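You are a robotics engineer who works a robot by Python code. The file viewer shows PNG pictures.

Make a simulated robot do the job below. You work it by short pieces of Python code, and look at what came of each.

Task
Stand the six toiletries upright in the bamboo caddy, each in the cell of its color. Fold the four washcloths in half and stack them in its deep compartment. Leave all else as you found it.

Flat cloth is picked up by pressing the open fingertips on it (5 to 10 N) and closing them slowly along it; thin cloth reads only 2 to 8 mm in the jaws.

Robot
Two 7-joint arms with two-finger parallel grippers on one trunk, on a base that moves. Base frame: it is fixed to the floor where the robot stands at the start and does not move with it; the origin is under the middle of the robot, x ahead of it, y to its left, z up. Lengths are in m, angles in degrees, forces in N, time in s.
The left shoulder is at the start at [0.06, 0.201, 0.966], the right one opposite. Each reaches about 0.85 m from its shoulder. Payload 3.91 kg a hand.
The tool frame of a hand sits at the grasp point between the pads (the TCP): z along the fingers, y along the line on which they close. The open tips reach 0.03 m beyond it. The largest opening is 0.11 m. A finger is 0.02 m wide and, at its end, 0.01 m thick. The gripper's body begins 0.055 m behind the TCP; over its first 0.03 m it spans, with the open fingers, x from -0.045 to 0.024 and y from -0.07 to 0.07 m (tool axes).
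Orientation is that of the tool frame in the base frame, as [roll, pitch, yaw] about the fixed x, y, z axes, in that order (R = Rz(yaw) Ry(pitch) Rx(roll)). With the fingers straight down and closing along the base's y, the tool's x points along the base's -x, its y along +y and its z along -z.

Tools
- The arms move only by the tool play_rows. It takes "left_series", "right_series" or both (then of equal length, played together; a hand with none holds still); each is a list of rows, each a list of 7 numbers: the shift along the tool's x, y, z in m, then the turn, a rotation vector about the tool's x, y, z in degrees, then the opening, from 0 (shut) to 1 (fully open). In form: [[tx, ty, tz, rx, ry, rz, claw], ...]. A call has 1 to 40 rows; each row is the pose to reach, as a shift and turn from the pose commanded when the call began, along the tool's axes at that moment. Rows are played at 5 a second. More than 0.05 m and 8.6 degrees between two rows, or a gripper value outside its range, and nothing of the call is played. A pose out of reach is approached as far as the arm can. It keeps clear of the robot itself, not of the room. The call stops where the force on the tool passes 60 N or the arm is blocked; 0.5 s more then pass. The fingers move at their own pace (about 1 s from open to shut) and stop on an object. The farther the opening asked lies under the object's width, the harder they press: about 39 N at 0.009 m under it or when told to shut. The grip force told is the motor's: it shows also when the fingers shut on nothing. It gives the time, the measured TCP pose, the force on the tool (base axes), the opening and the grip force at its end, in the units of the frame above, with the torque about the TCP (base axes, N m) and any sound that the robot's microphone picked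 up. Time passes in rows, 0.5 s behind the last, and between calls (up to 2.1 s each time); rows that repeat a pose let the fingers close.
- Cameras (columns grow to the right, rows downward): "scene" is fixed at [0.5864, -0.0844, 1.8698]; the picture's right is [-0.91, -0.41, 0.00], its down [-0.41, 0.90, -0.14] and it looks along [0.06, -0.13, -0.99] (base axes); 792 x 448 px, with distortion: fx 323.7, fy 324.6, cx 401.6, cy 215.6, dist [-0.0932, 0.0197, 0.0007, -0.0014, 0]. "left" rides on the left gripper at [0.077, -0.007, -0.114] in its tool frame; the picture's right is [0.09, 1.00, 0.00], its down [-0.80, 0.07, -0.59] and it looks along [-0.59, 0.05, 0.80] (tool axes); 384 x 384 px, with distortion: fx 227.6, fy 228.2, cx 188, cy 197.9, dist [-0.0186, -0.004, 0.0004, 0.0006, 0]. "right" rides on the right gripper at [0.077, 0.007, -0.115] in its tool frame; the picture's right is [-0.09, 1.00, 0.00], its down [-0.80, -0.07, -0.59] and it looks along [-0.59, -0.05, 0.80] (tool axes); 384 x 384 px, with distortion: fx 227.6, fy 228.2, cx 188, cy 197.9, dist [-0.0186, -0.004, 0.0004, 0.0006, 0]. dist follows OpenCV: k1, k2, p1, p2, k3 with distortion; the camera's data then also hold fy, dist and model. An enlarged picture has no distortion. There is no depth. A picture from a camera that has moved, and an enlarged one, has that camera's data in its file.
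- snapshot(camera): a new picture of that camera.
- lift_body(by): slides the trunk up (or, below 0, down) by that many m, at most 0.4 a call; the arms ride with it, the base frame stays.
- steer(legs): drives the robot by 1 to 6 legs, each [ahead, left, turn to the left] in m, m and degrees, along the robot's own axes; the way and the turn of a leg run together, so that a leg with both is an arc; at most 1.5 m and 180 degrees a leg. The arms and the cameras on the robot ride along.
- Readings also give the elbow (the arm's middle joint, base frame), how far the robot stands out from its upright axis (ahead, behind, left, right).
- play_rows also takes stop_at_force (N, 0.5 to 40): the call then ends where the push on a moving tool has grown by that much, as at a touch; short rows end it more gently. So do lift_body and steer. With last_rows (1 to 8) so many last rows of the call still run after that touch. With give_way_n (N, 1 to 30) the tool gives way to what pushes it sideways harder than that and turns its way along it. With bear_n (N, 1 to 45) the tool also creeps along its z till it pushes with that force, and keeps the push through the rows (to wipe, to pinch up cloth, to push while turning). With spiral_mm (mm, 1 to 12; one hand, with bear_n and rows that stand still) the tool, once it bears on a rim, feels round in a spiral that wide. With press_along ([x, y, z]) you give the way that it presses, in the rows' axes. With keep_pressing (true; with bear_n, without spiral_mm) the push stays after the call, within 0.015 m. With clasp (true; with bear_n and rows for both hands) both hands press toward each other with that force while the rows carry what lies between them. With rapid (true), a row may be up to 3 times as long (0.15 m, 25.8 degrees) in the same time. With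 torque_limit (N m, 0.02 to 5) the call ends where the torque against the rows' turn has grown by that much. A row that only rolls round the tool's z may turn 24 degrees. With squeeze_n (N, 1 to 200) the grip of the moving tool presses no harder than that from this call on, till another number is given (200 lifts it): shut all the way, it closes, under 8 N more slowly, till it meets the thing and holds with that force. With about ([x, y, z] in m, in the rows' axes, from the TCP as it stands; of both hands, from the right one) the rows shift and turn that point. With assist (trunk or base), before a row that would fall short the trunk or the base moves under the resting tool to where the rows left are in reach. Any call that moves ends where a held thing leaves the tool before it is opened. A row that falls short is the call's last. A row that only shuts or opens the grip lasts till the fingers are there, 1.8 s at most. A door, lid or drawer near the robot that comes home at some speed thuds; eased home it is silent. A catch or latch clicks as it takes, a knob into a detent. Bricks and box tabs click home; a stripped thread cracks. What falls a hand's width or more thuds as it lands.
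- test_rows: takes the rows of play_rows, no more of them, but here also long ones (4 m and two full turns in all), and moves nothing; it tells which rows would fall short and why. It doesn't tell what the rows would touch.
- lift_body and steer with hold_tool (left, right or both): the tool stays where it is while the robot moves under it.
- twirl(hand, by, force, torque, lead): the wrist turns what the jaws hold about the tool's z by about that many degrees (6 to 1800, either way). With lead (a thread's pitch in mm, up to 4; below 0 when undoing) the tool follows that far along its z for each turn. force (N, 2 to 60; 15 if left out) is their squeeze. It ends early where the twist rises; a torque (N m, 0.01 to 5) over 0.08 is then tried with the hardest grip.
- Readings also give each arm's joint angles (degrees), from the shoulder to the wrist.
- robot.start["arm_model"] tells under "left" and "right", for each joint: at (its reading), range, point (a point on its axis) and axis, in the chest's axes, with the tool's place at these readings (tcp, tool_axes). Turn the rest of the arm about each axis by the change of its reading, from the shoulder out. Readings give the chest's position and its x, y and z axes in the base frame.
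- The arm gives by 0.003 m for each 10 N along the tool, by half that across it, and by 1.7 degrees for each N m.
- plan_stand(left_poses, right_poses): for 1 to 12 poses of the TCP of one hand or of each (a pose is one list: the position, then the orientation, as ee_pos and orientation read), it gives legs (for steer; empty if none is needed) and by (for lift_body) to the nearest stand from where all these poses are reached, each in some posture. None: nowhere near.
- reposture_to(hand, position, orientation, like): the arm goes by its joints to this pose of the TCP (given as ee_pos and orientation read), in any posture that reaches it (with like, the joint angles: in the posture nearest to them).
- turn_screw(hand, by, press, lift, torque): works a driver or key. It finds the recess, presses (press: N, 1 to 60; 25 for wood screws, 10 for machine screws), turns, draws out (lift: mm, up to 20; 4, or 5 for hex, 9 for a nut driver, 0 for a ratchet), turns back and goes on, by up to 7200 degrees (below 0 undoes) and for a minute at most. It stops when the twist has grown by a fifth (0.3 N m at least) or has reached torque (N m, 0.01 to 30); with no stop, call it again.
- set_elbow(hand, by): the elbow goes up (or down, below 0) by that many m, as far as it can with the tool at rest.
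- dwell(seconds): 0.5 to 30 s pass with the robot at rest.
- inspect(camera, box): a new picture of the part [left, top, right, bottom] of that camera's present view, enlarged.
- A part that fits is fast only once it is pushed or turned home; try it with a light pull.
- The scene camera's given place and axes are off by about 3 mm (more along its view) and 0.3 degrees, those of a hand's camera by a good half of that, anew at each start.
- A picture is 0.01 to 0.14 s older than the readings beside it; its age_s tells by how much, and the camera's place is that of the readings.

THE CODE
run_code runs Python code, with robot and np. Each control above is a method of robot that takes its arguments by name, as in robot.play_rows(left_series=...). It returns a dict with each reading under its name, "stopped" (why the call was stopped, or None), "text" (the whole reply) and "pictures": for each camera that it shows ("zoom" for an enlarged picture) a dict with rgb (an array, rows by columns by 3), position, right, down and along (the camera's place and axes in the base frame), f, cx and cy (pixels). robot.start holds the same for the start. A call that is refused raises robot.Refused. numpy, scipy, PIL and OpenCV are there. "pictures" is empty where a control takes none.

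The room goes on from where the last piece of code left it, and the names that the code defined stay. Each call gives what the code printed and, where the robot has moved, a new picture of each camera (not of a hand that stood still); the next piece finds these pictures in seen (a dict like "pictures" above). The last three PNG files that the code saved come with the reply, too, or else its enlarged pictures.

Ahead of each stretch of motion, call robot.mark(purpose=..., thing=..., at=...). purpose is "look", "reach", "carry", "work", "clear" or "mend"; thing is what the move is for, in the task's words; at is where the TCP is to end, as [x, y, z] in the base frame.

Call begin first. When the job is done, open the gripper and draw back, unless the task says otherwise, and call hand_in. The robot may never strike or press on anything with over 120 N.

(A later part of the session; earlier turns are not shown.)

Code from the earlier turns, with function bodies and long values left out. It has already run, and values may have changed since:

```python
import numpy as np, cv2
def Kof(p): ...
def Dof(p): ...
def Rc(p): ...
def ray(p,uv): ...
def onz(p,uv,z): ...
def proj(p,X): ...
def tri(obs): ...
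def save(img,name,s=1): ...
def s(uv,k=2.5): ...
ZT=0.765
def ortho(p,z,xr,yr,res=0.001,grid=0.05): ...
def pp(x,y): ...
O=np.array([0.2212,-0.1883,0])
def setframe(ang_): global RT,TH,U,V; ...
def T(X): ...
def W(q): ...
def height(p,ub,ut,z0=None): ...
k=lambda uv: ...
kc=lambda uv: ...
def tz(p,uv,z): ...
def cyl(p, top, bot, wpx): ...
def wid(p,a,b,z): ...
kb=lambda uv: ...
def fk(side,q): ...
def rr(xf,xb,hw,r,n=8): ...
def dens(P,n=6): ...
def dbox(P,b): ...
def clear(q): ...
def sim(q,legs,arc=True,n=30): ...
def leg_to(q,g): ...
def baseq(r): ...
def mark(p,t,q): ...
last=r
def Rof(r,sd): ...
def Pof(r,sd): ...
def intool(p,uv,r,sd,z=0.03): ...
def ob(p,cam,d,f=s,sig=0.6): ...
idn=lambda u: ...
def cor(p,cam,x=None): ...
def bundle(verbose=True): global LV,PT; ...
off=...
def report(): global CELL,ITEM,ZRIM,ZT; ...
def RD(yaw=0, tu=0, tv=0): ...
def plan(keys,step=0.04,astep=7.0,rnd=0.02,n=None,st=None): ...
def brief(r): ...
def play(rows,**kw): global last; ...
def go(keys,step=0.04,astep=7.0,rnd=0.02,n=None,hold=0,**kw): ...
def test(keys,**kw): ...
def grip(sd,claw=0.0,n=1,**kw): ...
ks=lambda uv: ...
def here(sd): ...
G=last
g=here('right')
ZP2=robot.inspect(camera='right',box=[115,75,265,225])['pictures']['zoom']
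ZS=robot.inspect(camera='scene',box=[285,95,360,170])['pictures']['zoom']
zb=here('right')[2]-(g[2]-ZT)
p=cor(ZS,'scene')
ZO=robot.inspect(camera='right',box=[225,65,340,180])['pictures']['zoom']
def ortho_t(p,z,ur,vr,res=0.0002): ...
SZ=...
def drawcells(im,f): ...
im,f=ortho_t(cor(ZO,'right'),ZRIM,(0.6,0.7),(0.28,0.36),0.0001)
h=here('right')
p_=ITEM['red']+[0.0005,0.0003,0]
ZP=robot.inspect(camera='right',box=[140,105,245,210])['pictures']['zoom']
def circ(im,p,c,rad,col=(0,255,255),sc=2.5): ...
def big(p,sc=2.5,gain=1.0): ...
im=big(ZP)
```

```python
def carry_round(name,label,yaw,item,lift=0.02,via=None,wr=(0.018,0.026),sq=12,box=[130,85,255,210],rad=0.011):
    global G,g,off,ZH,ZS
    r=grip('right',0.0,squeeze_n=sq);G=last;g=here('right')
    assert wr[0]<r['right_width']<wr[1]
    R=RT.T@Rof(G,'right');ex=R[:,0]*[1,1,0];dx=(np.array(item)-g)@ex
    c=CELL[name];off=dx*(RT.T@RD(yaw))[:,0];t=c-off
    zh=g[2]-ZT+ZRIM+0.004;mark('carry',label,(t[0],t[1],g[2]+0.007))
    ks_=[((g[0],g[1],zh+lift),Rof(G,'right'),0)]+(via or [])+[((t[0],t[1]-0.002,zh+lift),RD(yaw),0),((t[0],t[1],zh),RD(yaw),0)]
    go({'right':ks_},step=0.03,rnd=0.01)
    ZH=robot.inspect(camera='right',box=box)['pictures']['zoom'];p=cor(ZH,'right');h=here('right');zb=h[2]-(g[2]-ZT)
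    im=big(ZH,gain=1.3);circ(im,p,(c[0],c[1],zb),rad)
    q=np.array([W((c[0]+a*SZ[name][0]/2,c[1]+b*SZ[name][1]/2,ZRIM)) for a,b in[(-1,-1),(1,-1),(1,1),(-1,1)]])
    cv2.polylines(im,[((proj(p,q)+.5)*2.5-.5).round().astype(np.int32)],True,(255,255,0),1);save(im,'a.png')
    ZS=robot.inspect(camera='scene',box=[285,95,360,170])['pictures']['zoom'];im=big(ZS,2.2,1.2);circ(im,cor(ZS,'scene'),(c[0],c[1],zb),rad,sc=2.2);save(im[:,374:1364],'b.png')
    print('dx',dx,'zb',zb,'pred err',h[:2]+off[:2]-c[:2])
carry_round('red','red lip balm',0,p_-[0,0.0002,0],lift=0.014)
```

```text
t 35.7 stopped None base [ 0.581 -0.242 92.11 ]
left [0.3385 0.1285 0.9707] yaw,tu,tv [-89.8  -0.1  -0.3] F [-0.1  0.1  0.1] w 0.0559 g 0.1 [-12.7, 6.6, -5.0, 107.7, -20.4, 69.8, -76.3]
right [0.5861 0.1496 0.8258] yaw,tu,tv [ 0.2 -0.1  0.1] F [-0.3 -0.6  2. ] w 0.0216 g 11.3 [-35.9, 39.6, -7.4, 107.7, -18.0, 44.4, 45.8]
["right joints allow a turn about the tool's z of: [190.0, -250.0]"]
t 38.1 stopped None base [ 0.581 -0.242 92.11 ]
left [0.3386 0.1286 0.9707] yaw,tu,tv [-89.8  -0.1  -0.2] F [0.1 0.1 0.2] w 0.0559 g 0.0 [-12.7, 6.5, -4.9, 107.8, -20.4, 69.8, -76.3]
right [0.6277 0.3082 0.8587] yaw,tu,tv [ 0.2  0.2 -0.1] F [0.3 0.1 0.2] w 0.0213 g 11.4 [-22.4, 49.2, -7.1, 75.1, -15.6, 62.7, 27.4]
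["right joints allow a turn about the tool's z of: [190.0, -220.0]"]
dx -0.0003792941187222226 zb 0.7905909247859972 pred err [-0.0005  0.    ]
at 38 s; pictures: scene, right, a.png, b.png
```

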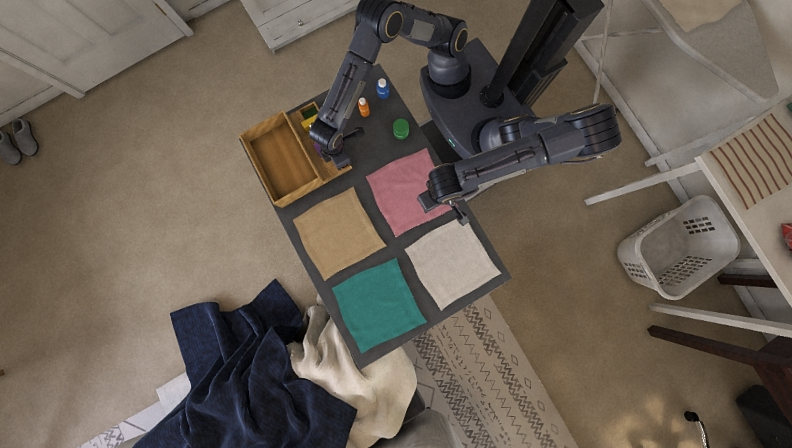

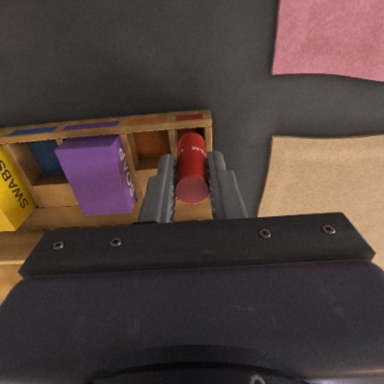

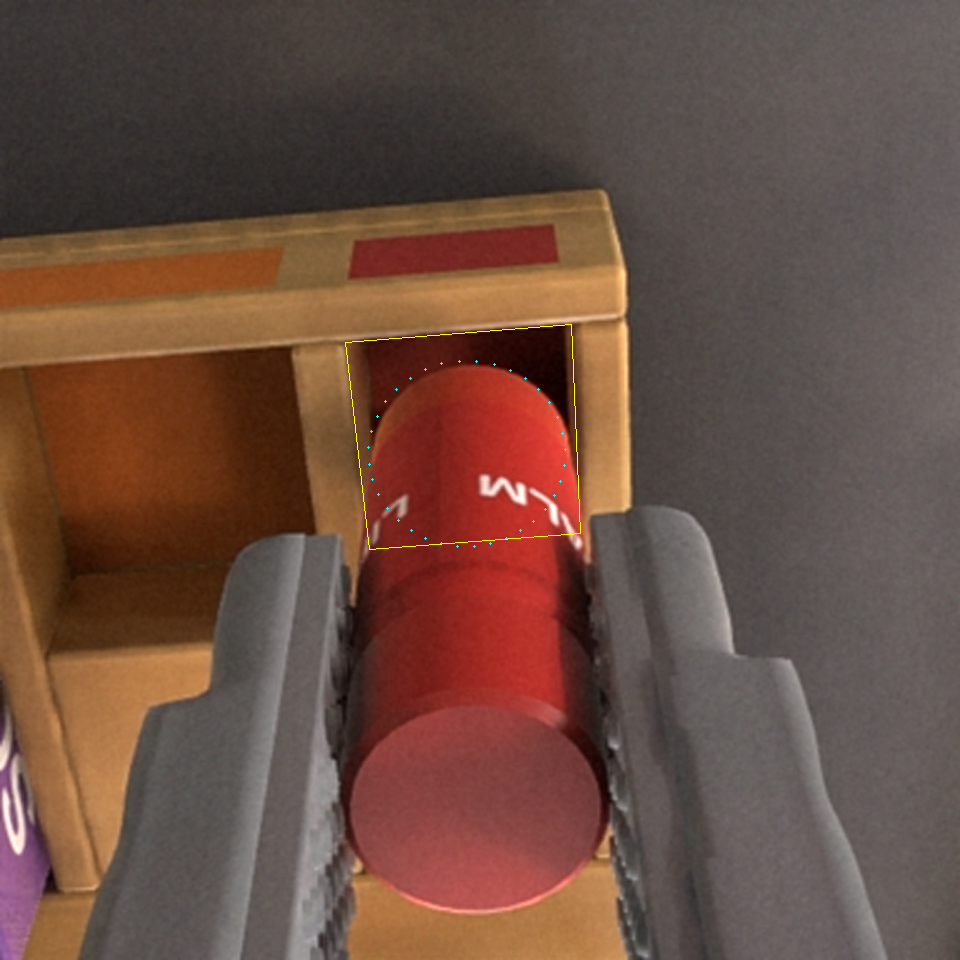

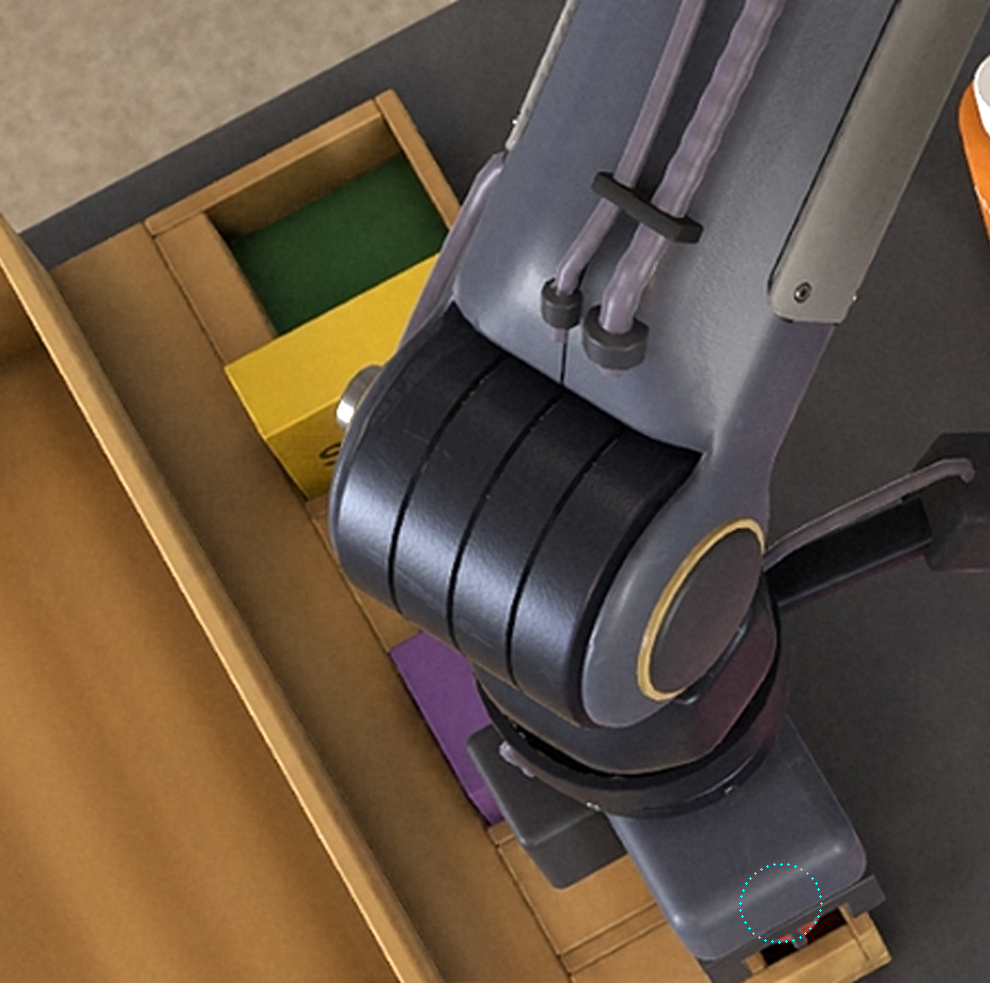

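```python
def insert(du,dv,yaw):
    h=here('right');r=go({'right':[((h[0]+du,h[1]+dv,g[2]+0.003),RD(yaw),0)]},step=0.006,stop_at_force=3)
    b=here('right')[2]-g[2];print('bottom above table',b);assert b<0.0105
def reach_round(label,p_,zt,yaw,claw,zup,ztr,rad,rt,ztop,prev,pclaw,box=[120,85,265,230]):
    global ZP
    h=here('right');R=Rof(last,'right');mark('clear',prev,(h[0],h[1],zup));grip('right',pclaw,n=1)
    mark('reach',label,(p_[0],p_[1],zt))
    go({'right':[((h[0],h[1],zup),R,pclaw),((p_[0],p_[1]+0.004,ztr),RD(yaw),claw),((p_[0],p_[1],ztr-0.025),RD(yaw),claw),((p_[0],p_[1],zt),RD(yaw),claw)]},step=0.035,rnd=0.012)
    ZP=robot.inspect(camera='right',box=box)['pictures']['zoom']
    im=big(ZP,gain=1.2);circ(im,cor(ZP,'right'),(p_[0],p_[1],ztop),rt);circ(im,cor(ZP,'right'),(p_[0],p_[1],ZT),rad);save(im,'a.png')
insert(0.0004,-0.0002,0)
p_=ITEM['orange']+[0.0005,0.0002,0]
reach_round('orange shampoo',p_,0.833,90,0.52,0.888,0.91,0.0165,0.0100,p_[2],'red lip balm',0.34)
```

```text
t 40.1 stopped stopped in row 7 (right hand): the force on the tool changed by as much as was asked; the commanded pose now lies on the row's line, as far along as the tool got base [ 0.581 -0.242 92.11 ]
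left [0.3386 0.1287 0.9706] yaw,tu,tv [-89.8  -0.1  -0.2] F [0.1 0.1 0.3] w 0.0559 g 0.0 [-12.7, 6.5, -4.9, 107.8, -20.4, 69.8, -76.3]
right [0.6283 0.3074 0.8335] yaw,tu,tv [-0.1  0.2 -0.1] F [0.3 0.2 0.4] w 0.0213 g 10.6 [-21.7, 51.1, -7.4, 76.6, -15.8, 59.2, 27.8]
["right joints allow a turn about the tool's z of: [190.0, -220.0]", "stopped in row 7 (right hand): the force on the tool changed by as much as was asked; the commanded pose now lies on the row's line, as far along as the tool got"]
bottom above table 0.00770000000000004
t 40.9 stopped None base [ 0.581 -0.242 92.11 ]
left [0.3386 0.1286 0.9707] yaw,tu,tv [-89.8  -0.1  -0.2] F [0.  0.  0.2] w 0.0559 g 0.1 [-12.7, 6.5, -4.9, 107.8, -20.4, 69.8, -76.3]
right [0.6286 0.3078 0.8338] yaw,tu,tv [-0.1  0.1 -0.1] F [0.5 0.3 0.5] w 0.0374 g 0.1 [-21.7, 51.2, -7.4, 76.5, -15.8, 59.4, 27.8]
["right joints allow a turn about the tool's z of: [190.0, -220.0]"]
t 45.1 stopped None base [ 0.581 -0.242 92.11 ]
left [0.3391 0.1286 0.9708] yaw,tu,tv [-89.8  -0.1  -0.2] F [-0.1  0.   0.1] w 0.0559 g 0.1 [-12.7, 6.6, -5.0, 107.7, -20.4, 69.8, -76.3]
right [0.7723 0.1479 0.8325] yaw,tu,tv [90.  -0.   0.4] F [0.3 0.3 0.4] w 0.0564 g 0.0 [0.5, 22.4, 4.8, 118.9, -31.4, 44.6, -60.2]
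["right joints allow a turn about the tool's z of: [320.0, -140.0]"]
at 45 s; pictures: scene, right, a.png
```

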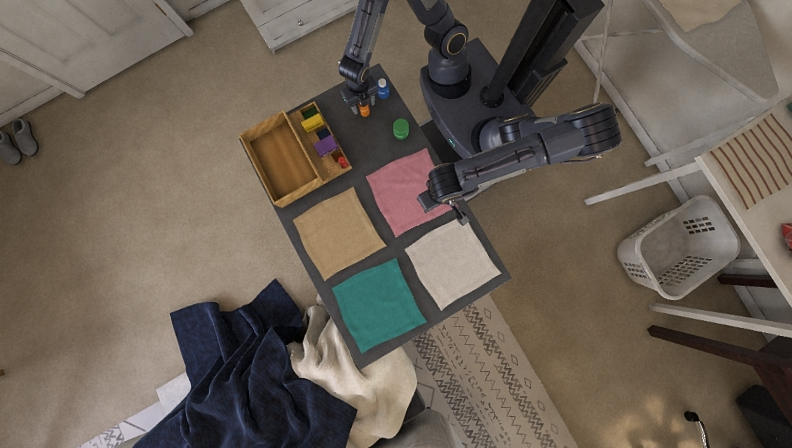

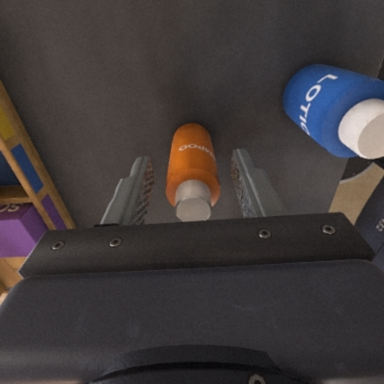

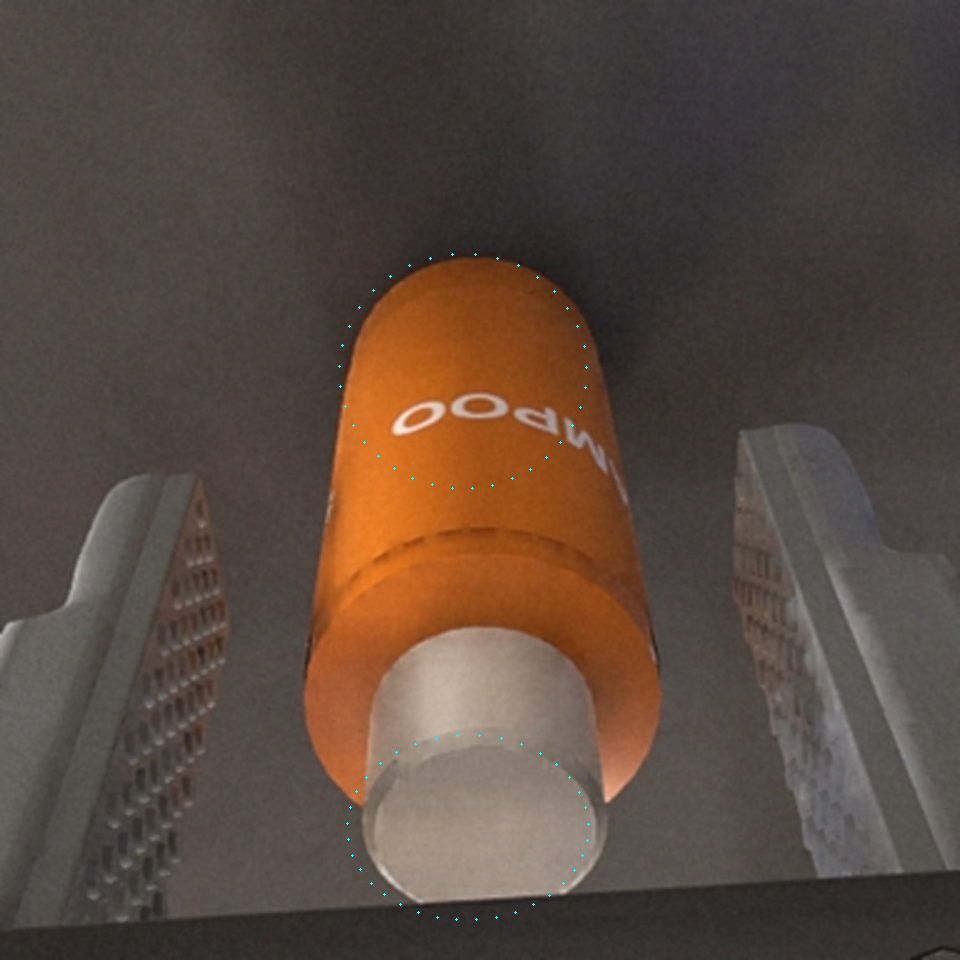

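```python
carry_round('orange','orange shampoo',90,p_-[0.0004,0,0],lift=0.028,wr=(0.028,0.037),rad=0.0165,box=[125,80,260,215])
```

```text
t 47.8 stopped None base [ 0.581 -0.242 92.11 ]
left [0.3391 0.1286 0.9708] yaw,tu,tv [-89.8  -0.1  -0.2] F [-0.1  0.1  0.1] w 0.0559 g 0.0 [-12.7, 6.6, -5.0, 107.7, -20.4, 69.8, -76.3]
right [0.7724 0.1478 0.8325] yaw,tu,tv [90.  -0.1  0.2] F [1.  0.3 1.5] w 0.0325 g 10.7 [0.3, 22.5, 4.8, 118.9, -31.5, 44.8, -59.9]
["right joints allow a turn about the tool's z of: [320.0, -140.0]"]
t 50.6 stopped None base [ 0.581 -0.242 92.11 ]
left [0.3388 0.1285 0.9708] yaw,tu,tv [-89.8  -0.1  -0.2] F [-0.2  0.1  0.1] w 0.0559 g 0.2 [-12.7, 6.5, -4.9, 107.8, -20.4, 69.8, -76.3]
right [0.6651 0.3141 0.8649] yaw,tu,tv [89.9 -0.  -0.1] F [ 0.4 -0.1 -0.3] w 0.0325 g 10.8 [-9.6, 46.8, 8.4, 75.9, -28.1, 66.1, -58.8]
["right joints allow a turn about the tool's z of: [280.0, -130.0]"]
dx -0.00020471123679259164 zb 0.7900909247859972 pred err [-0.      0.0001]
at 51 s; pictures: scene, right, a.png, b.png
```

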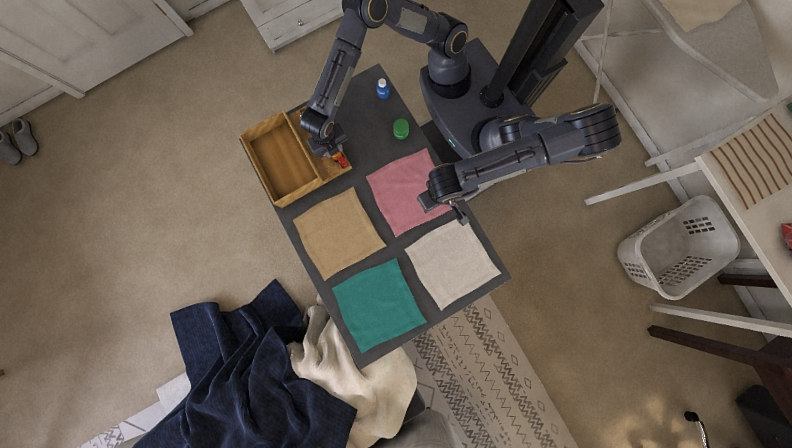

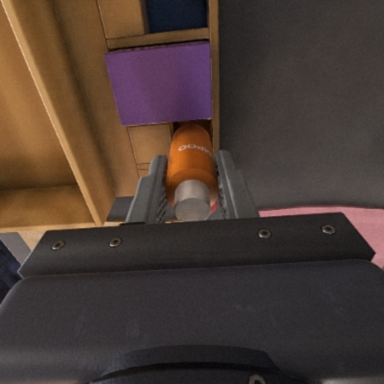

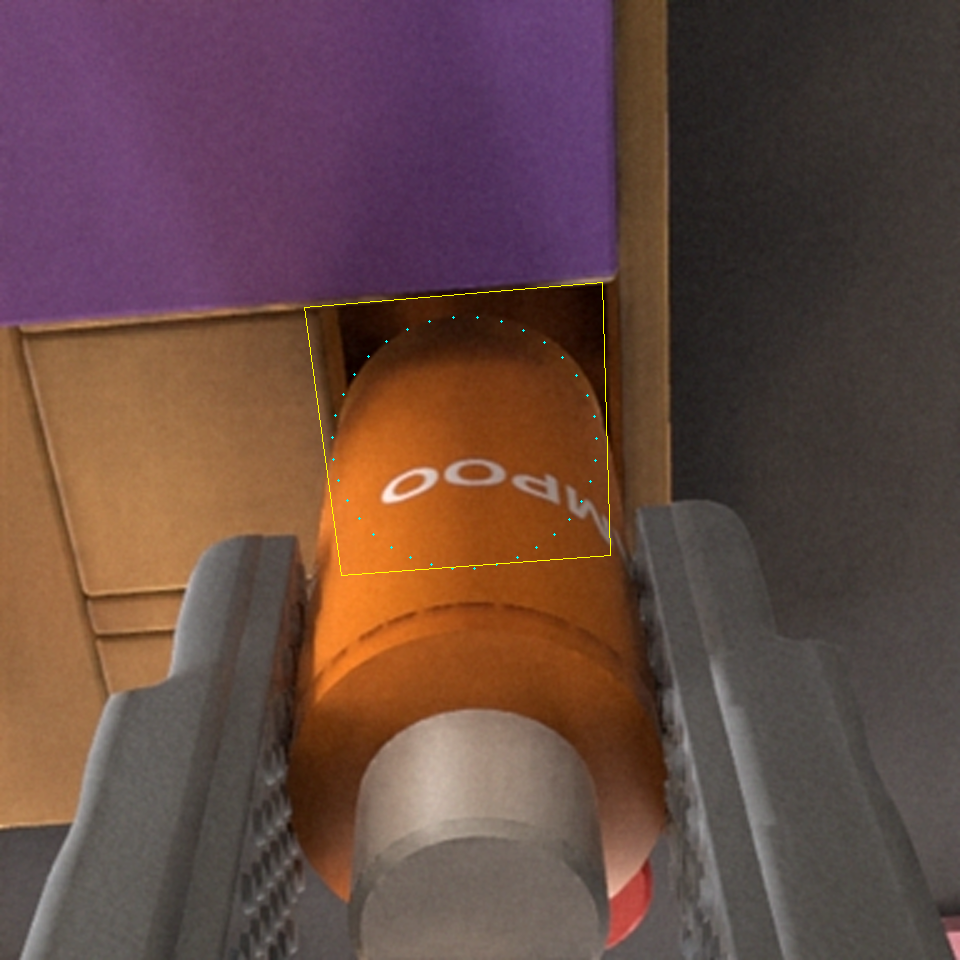

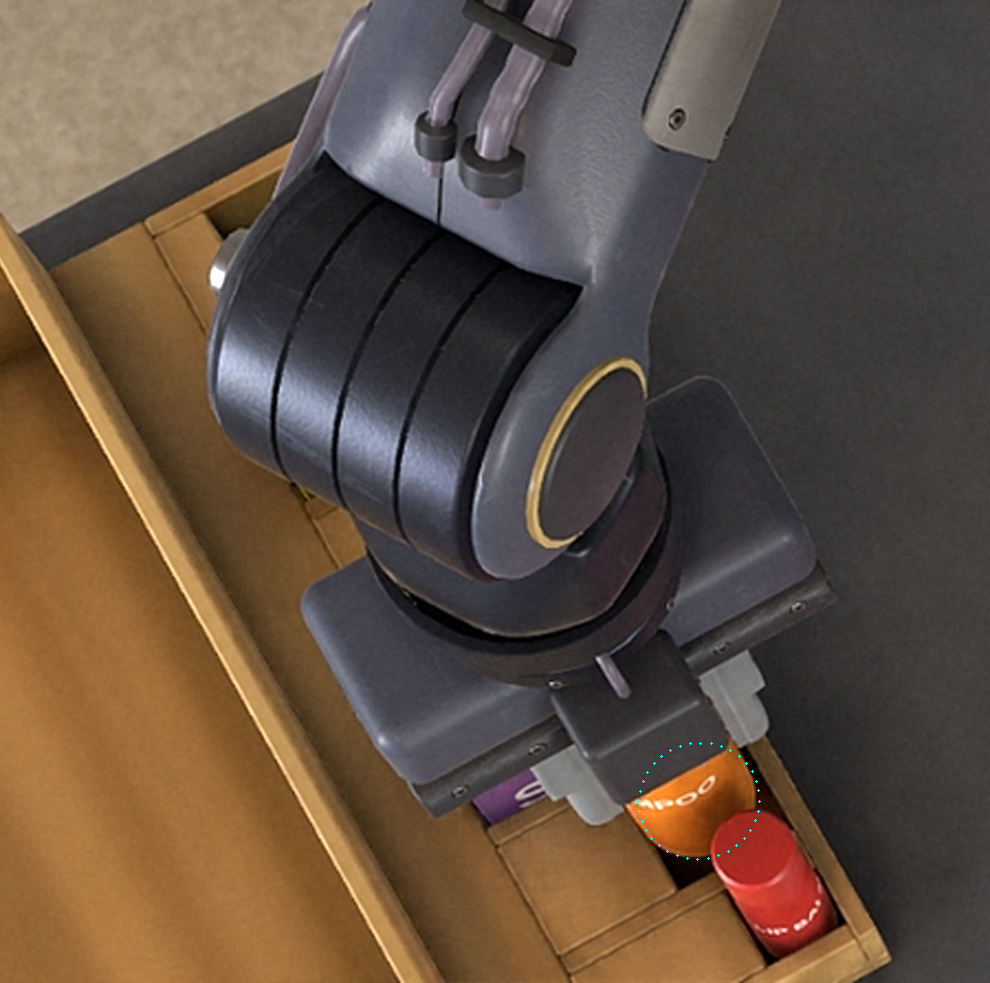

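```python
insert(-0.0002,-0.0009,90)
p_=ITEM['blue']+[0.0002,-0.0005,0]
tr=robot.test_rows(**plan({'right':[((0.665,0.313,0.91),RD(90),.5),((p_[0],p_[1],0.9),RD(90),.6),((p_[0],p_[1],0.828),RD(90),.6)]}));print(tr['text']);assert 'every row' in tr['text']
reach_round('blue lotion',p_,0.828,90,0.6,0.912,0.905,0.0208,0.0128,p_[2],'orange shampoo',0.44)
```

```text
t 52.7 stopped stopped in row 7 (right hand): the force on the tool changed by as much as was asked; the commanded pose now lies on the row's line, as far along as the tool got base [ 0.581 -0.242 92.11 ]
left [0.3389 0.1287 0.9707] yaw,tu,tv [-89.8  -0.1  -0.2] F [-0.1  0.1  0.3] w 0.0559 g 0.0 [-12.7, 6.5, -4.9, 107.8, -20.4, 69.8, -76.3]
right [0.6648 0.3133 0.8402] yaw,tu,tv [89.9 -0.  -0.1] F [0.5 0.2 0.2] w 0.0325 g 10.1 [-9.0, 48.6, 7.8, 77.4, -28.8, 62.7, -58.1]
["right joints allow a turn about the tool's z of: [280.0, -130.0]", "stopped in row 7 (right hand): the force on the tool changed by as much as was asked; the commanded pose now lies on the row's line, as far along as the tool got"]
bottom above table 0.007699999999999929
every row is in reach
t 53.6 stopped None base [ 0.581 -0.242 92.11 ]
left [0.3388 0.1286 0.9707] yaw,tu,tv [-89.8  -0.1  -0.2] F [-0.1  0.1  0.2] w 0.0559 g 0.2 [-12.7, 6.5, -4.9, 107.8, -20.4, 69.8, -76.3]
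right [0.6654 0.3137 0.8405] yaw,tu,tv [89.9 -0.  -0.1] F [0.  0.3 0.5] w 0.0484 g 0.0 [-9.0, 48.7, 7.8, 77.2, -28.8, 62.8, -58.2]
["right joints allow a turn about the tool's z of: [280.0, -130.0]"]
t 57.0 stopped None base [ 0.581 -0.242 92.11 ]
left [0.3392 0.1289 0.9707] yaw,tu,tv [-89.8  -0.1  -0.2] F [-0.1  0.1  0.4] w 0.0559 g 0.2 [-12.7, 6.7, -5.0, 107.6, -20.4, 69.8, -76.4]
right [0.804  0.0517 0.8271] yaw,tu,tv [89.9  0.1  0.3] F [0.2 0.1 0.5] w 0.0645 g 0.1 [4.0, 9.1, 2.3, 137.4, -34.1, 37.8, -61.7]
["right joints allow a turn about the tool's z of: [240.0, -110.0]"]
at 57 s; pictures: scene, right, a.png
```

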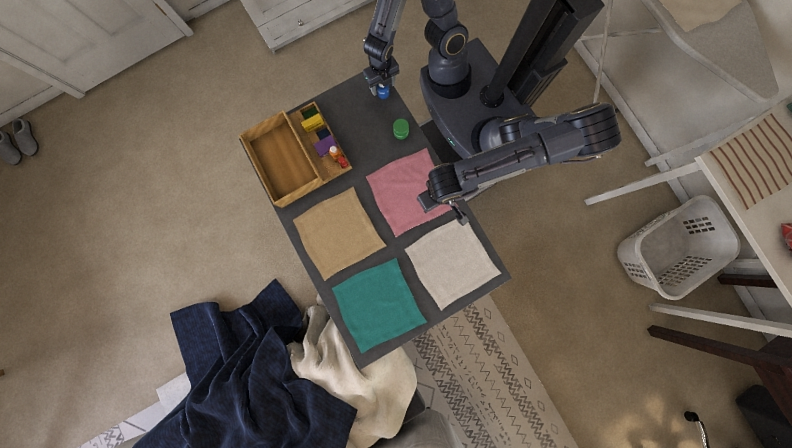

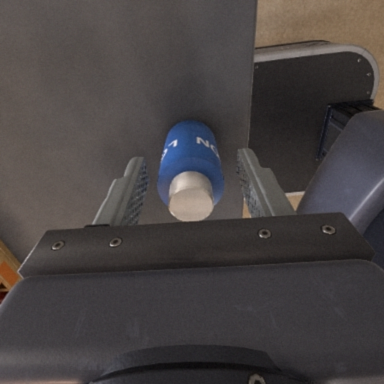

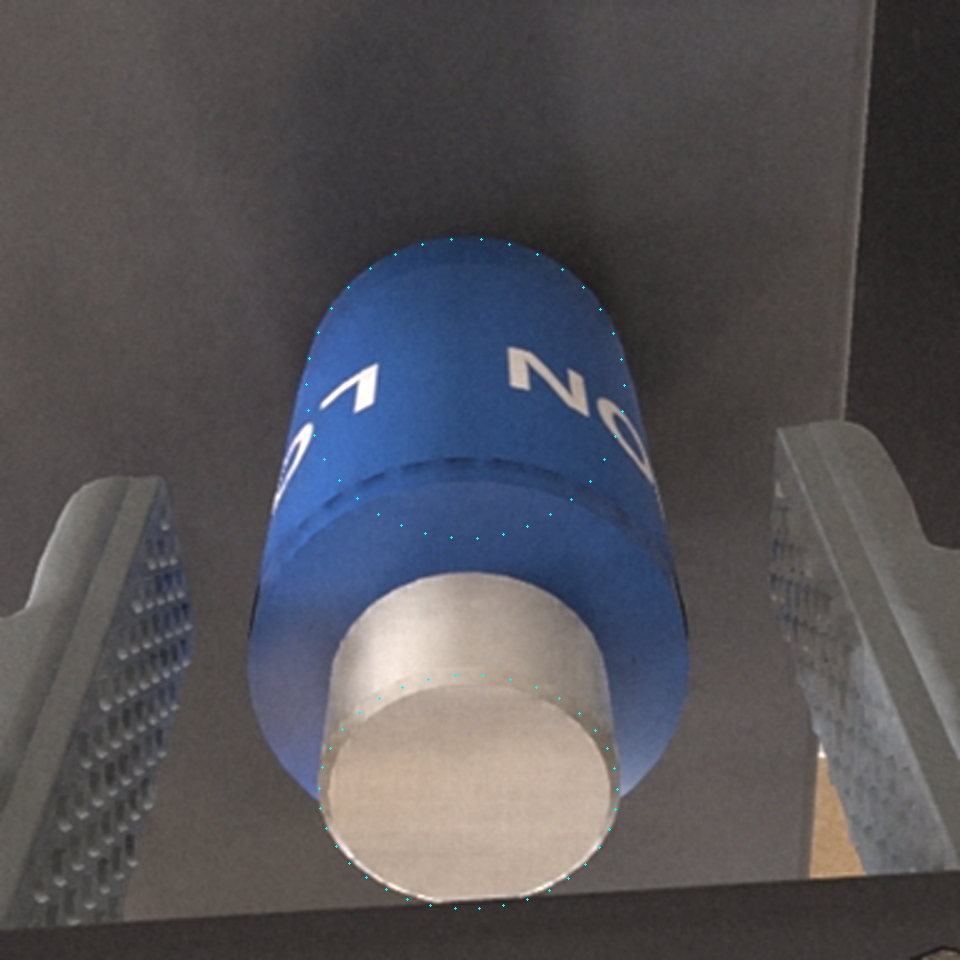

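```python
CELL['blue'][:2]=(0.7682,0.3178);SZ['blue']=(.045,.045)
carry_round('blue','blue lotion',90,p_,lift=0.044,wr=(0.037,0.046),rad=0.021,box=[120,75,260,215])
```

```text
t 59.1 stopped None base [ 0.581 -0.242 92.11 ]
left [0.3391 0.1287 0.9707] yaw,tu,tv [-89.8  -0.1  -0.2] F [0.  0.  0.4] w 0.0559 g 0.1 [-12.7, 6.7, -5.0, 107.6, -20.4, 69.8, -76.4]
right [0.8037 0.0513 0.8275] yaw,tu,tv [90.   0.1  0.1] F [-0.3  0.5  2.8] w 0.0416 g 11.2 [3.8, 9.0, 2.3, 137.5, -34.4, 37.9, -61.2]
["right joints allow a turn about the tool's z of: [240.0, -110.0]"]
t 62.6 stopped None base [ 0.581 -0.242 92.11 ]
left [0.339  0.1286 0.9708] yaw,tu,tv [-89.8  -0.1  -0.2] F [-0.1  0.   0.3] w 0.0559 g 0.1 [-12.7, 6.5, -4.9, 107.8, -20.4, 69.8, -76.3]
right [0.7678 0.3183 0.859 ] yaw,tu,tv [90.  -0.2  0.1] F [ 0.3  0.3 -0.5] w 0.0416 g 11.2 [0.2, 41.8, 5.7, 78.5, -26.5, 64.0, -71.1]
["right joints allow a turn about the tool's z of: [290.0, -110.0]"]
dx -5.3462845806579334e-05 zb 0.7891909247859972 pred err [-0.0005  0.0005]
at 63 s; pictures: scene, right, a.png, b.png
```

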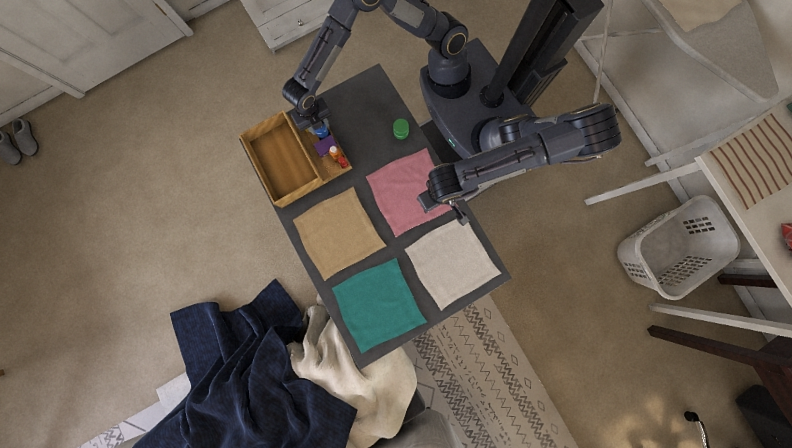

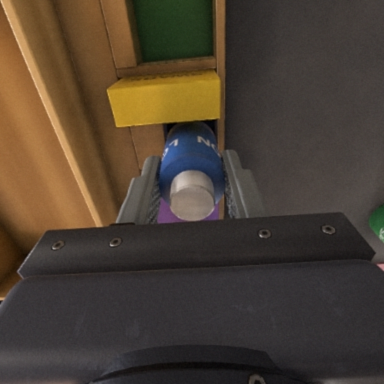

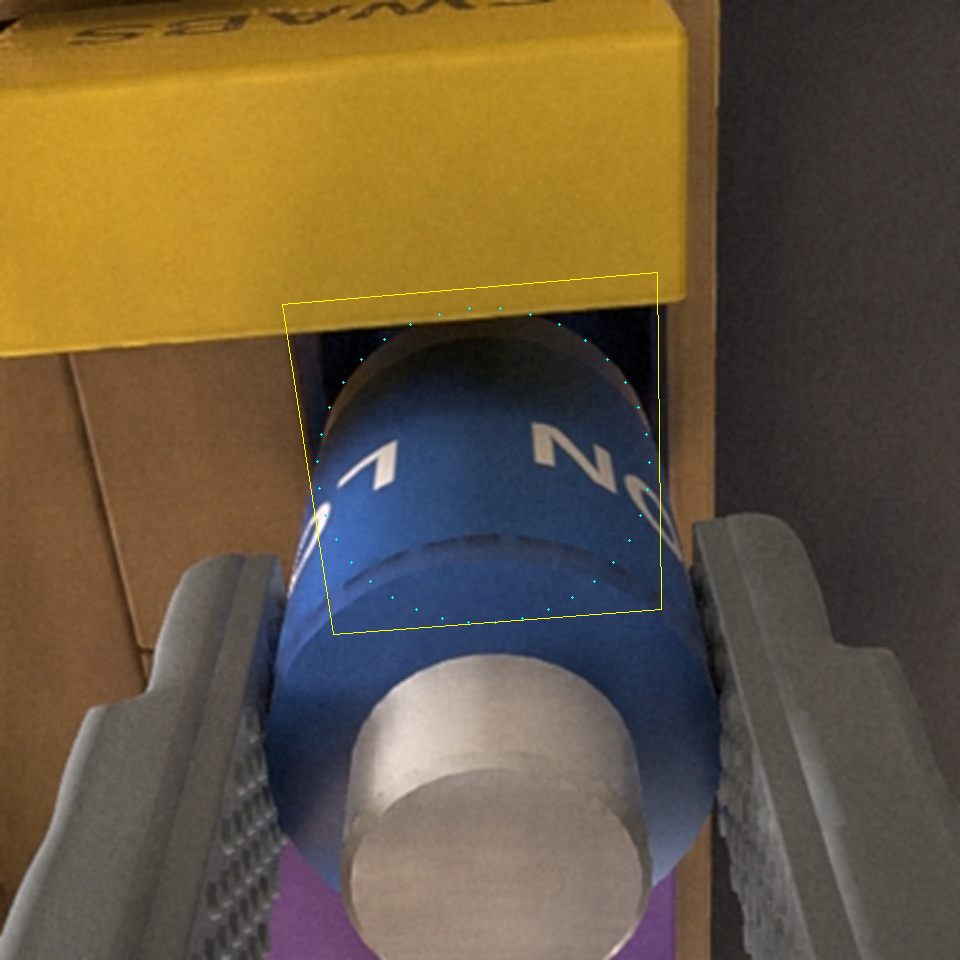

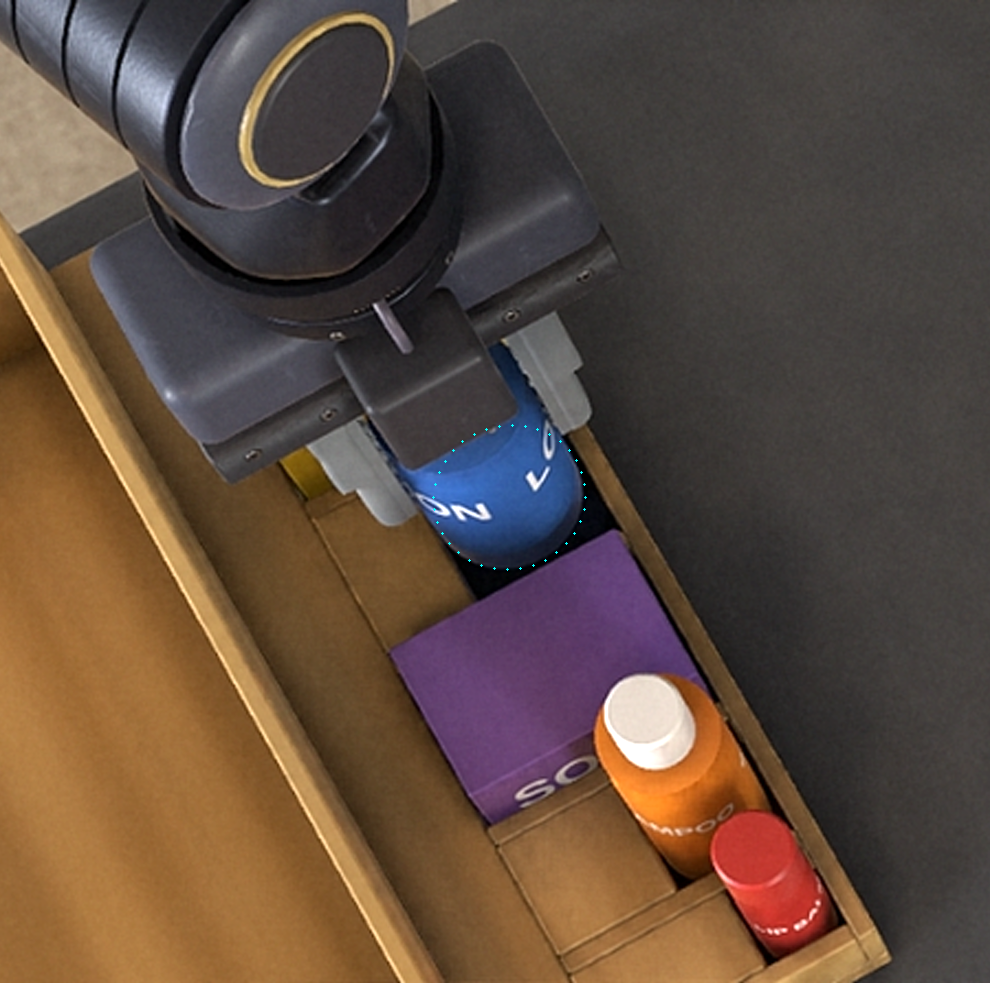

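```python
insert(0.0003,-0.0008,90)
p_=ITEM['green']+[0.0005,-0.0003,0]
tr=robot.test_rows(**plan({'right':[((0.768,0.318,0.905),RD(90),.5),((p_[0],p_[1],0.88),RD(90),.7),((p_[0],p_[1],0.822),RD(90),.7)]}));print(tr['text']);assert 'every row' in tr['text']
reach_round('green salts jar',p_,0.822,90,0.71,0.908,0.885,0.0265,0.0268,p_[2],'blue lotion',0.52,box=[110,70,275,235])
```

```text
t 64.6 stopped stopped in row 7 (right hand): the force on the tool changed by as much as was asked; the commanded pose now lies on the row's line, as far along as the tool got base [ 0.581 -0.242 92.11 ]
left [0.3391 0.1287 0.9708] yaw,tu,tv [-89.8  -0.1  -0.2] F [-0.1  0.1  0.2] w 0.0559 g 0.0 [-12.7, 6.5, -4.9, 107.8, -20.4, 69.8, -76.3]
right [0.7679 0.3177 0.8351] yaw,tu,tv [90.  -0.1  0.1] F [0.5 0.3 0. ] w 0.0416 g 10.9 [0.8, 43.7, 5.2, 79.9, -27.2, 60.6, -70.5]
["right joints allow a turn about the tool's z of: [300.0, -110.0]", "stopped in row 7 (right hand): the force on the tool changed by as much as was asked; the commanded pose now lies on the row's line, as far along as the tool got"]
bottom above table 0.00759999999999994
every row is in reach
t 65.2 stopped None base [ 0.581 -0.242 92.11 ]
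left [0.339  0.1286 0.9708] yaw,tu,tv [-89.8  -0.1  -0.2] F [-0.1  0.   0.2] w 0.0559 g 0.1 [-12.7, 6.5, -4.9, 107.8, -20.4, 69.8, -76.3]
right [0.7686 0.3181 0.8354] yaw,tu,tv [90.  -0.2  0.1] F [ 0.2 -0.1  0.7] w 0.0577 g 0.1 [0.9, 43.7, 5.2, 79.7, -27.2, 60.8, -70.7]
["right joints allow a turn about the tool's z of: [300.0, -110.0]"]
t 68.3 stopped None base [ 0.581 -0.242 92.11 ]
left [0.3388 0.1286 0.9707] yaw,tu,tv [-89.8  -0.1  -0.2] F [-0.1  0.3  0.3] w 0.0559 g 0.1 [-12.7, 6.6, -5.0, 107.7, -20.4, 69.8, -76.3]
right [0.6392 0.0711 0.8199] yaw,tu,tv [89.9  0.3 -0.1] F [ 0.1 -0.2  0.4] w 0.0777 g 0.1 [-23.5, 29.1, 7.7, 127.3, -34.6, 39.6, -27.4]
["right joints allow a turn about the tool's z of: [290.0, -170.0]"]
at 68 s; pictures: scene, right, a.png
```

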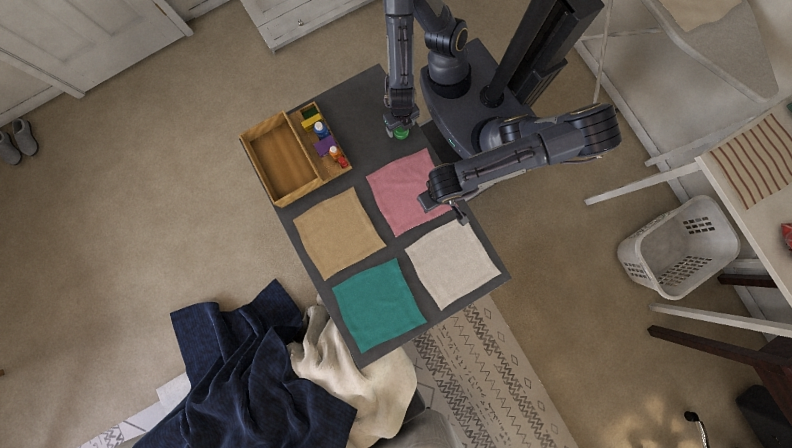

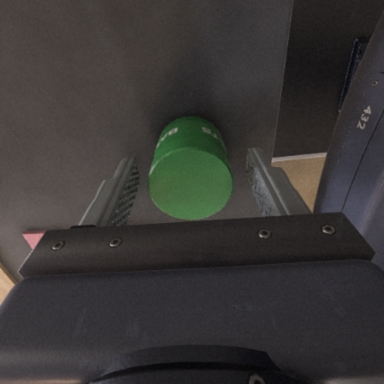

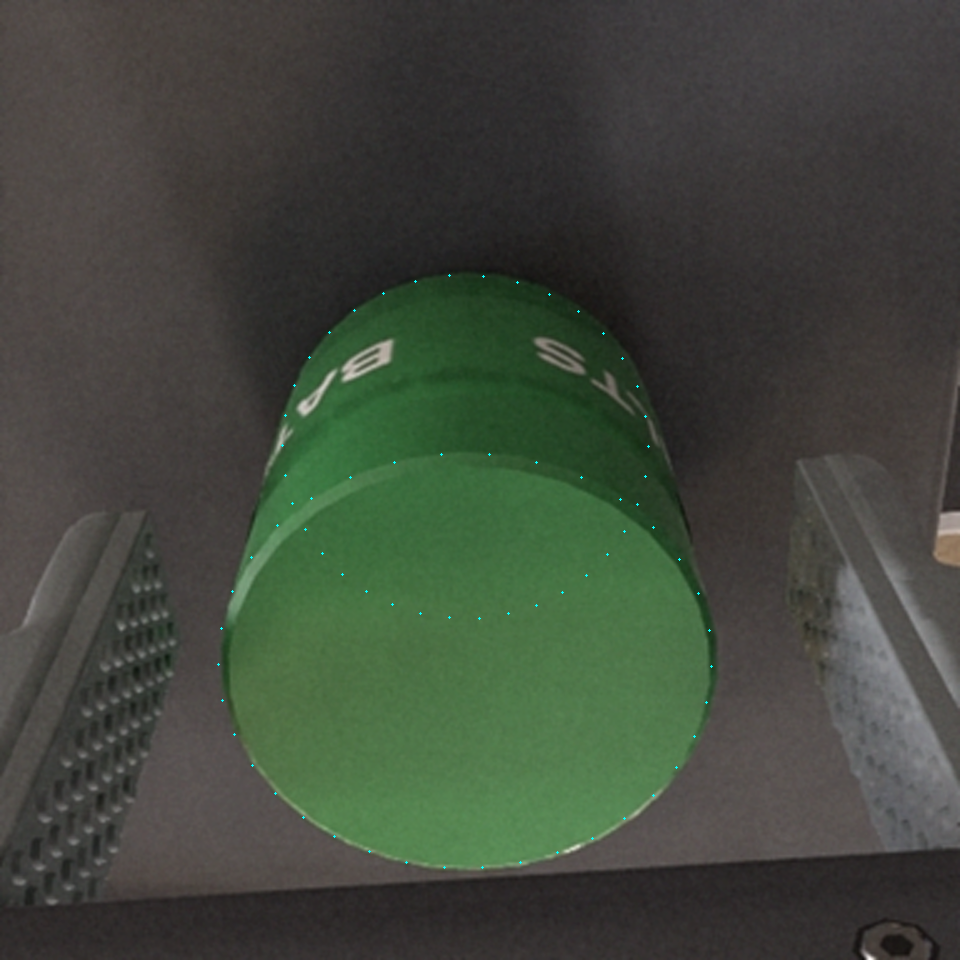

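```python
CELL['green'][:2]=(0.8574,0.3232);SZ['green']=(.0568,.0568)
carry_round('green','green salts jar',90,p_,lift=0.036,via=[((0.835,0.235,0.892),RD(90),0)],wr=(0.049,0.058),rad=0.0268,box=[115,70,265,220],sq=16)
```

```text
t 70.3 stopped None base [ 0.581 -0.242 92.11 ]
left [0.3388 0.1286 0.9707] yaw,tu,tv [-89.8  -0.1  -0.2] F [-0.1  0.2  0.3] w 0.0559 g 0.0 [-12.7, 6.6, -5.0, 107.7, -20.4, 69.8, -76.3]
right [0.6391 0.0709 0.8203] yaw,tu,tv [90.   0.1  0. ] F [0.4 0.1 0.3] w 0.0538 g 14.3 [-23.3, 29.1, 7.9, 127.2, -34.3, 39.7, -27.7]
["right joints allow a turn about the tool's z of: [290.0, -170.0]"]
t 74.2 stopped None base [ 0.581 -0.242 92.11 ]
left [0.3393 0.1286 0.9709] yaw,tu,tv [-89.8  -0.1  -0.2] F [-0.1  0.2  0.3] w 0.0559 g 0.0 [-12.7, 6.5, -4.9, 107.8, -20.4, 69.8, -76.3]
right [0.8573 0.3241 0.8544] yaw,tu,tv [89.9  0.2  0.1] F [ 0.1  0.1 -0.9] w 0.0538 g 14.3 [8.3, 40.1, 3.0, 76.0, -24.5, 63.6, -83.0]
["right joints allow a turn about the tool's z of: [300.0, -100.0]"]
dx 0.00016289906647559186 zb 0.7917909247859972 pred err [0.0001 0.0009]
at 74 s; pictures: scene, right, a.png, b.png
```

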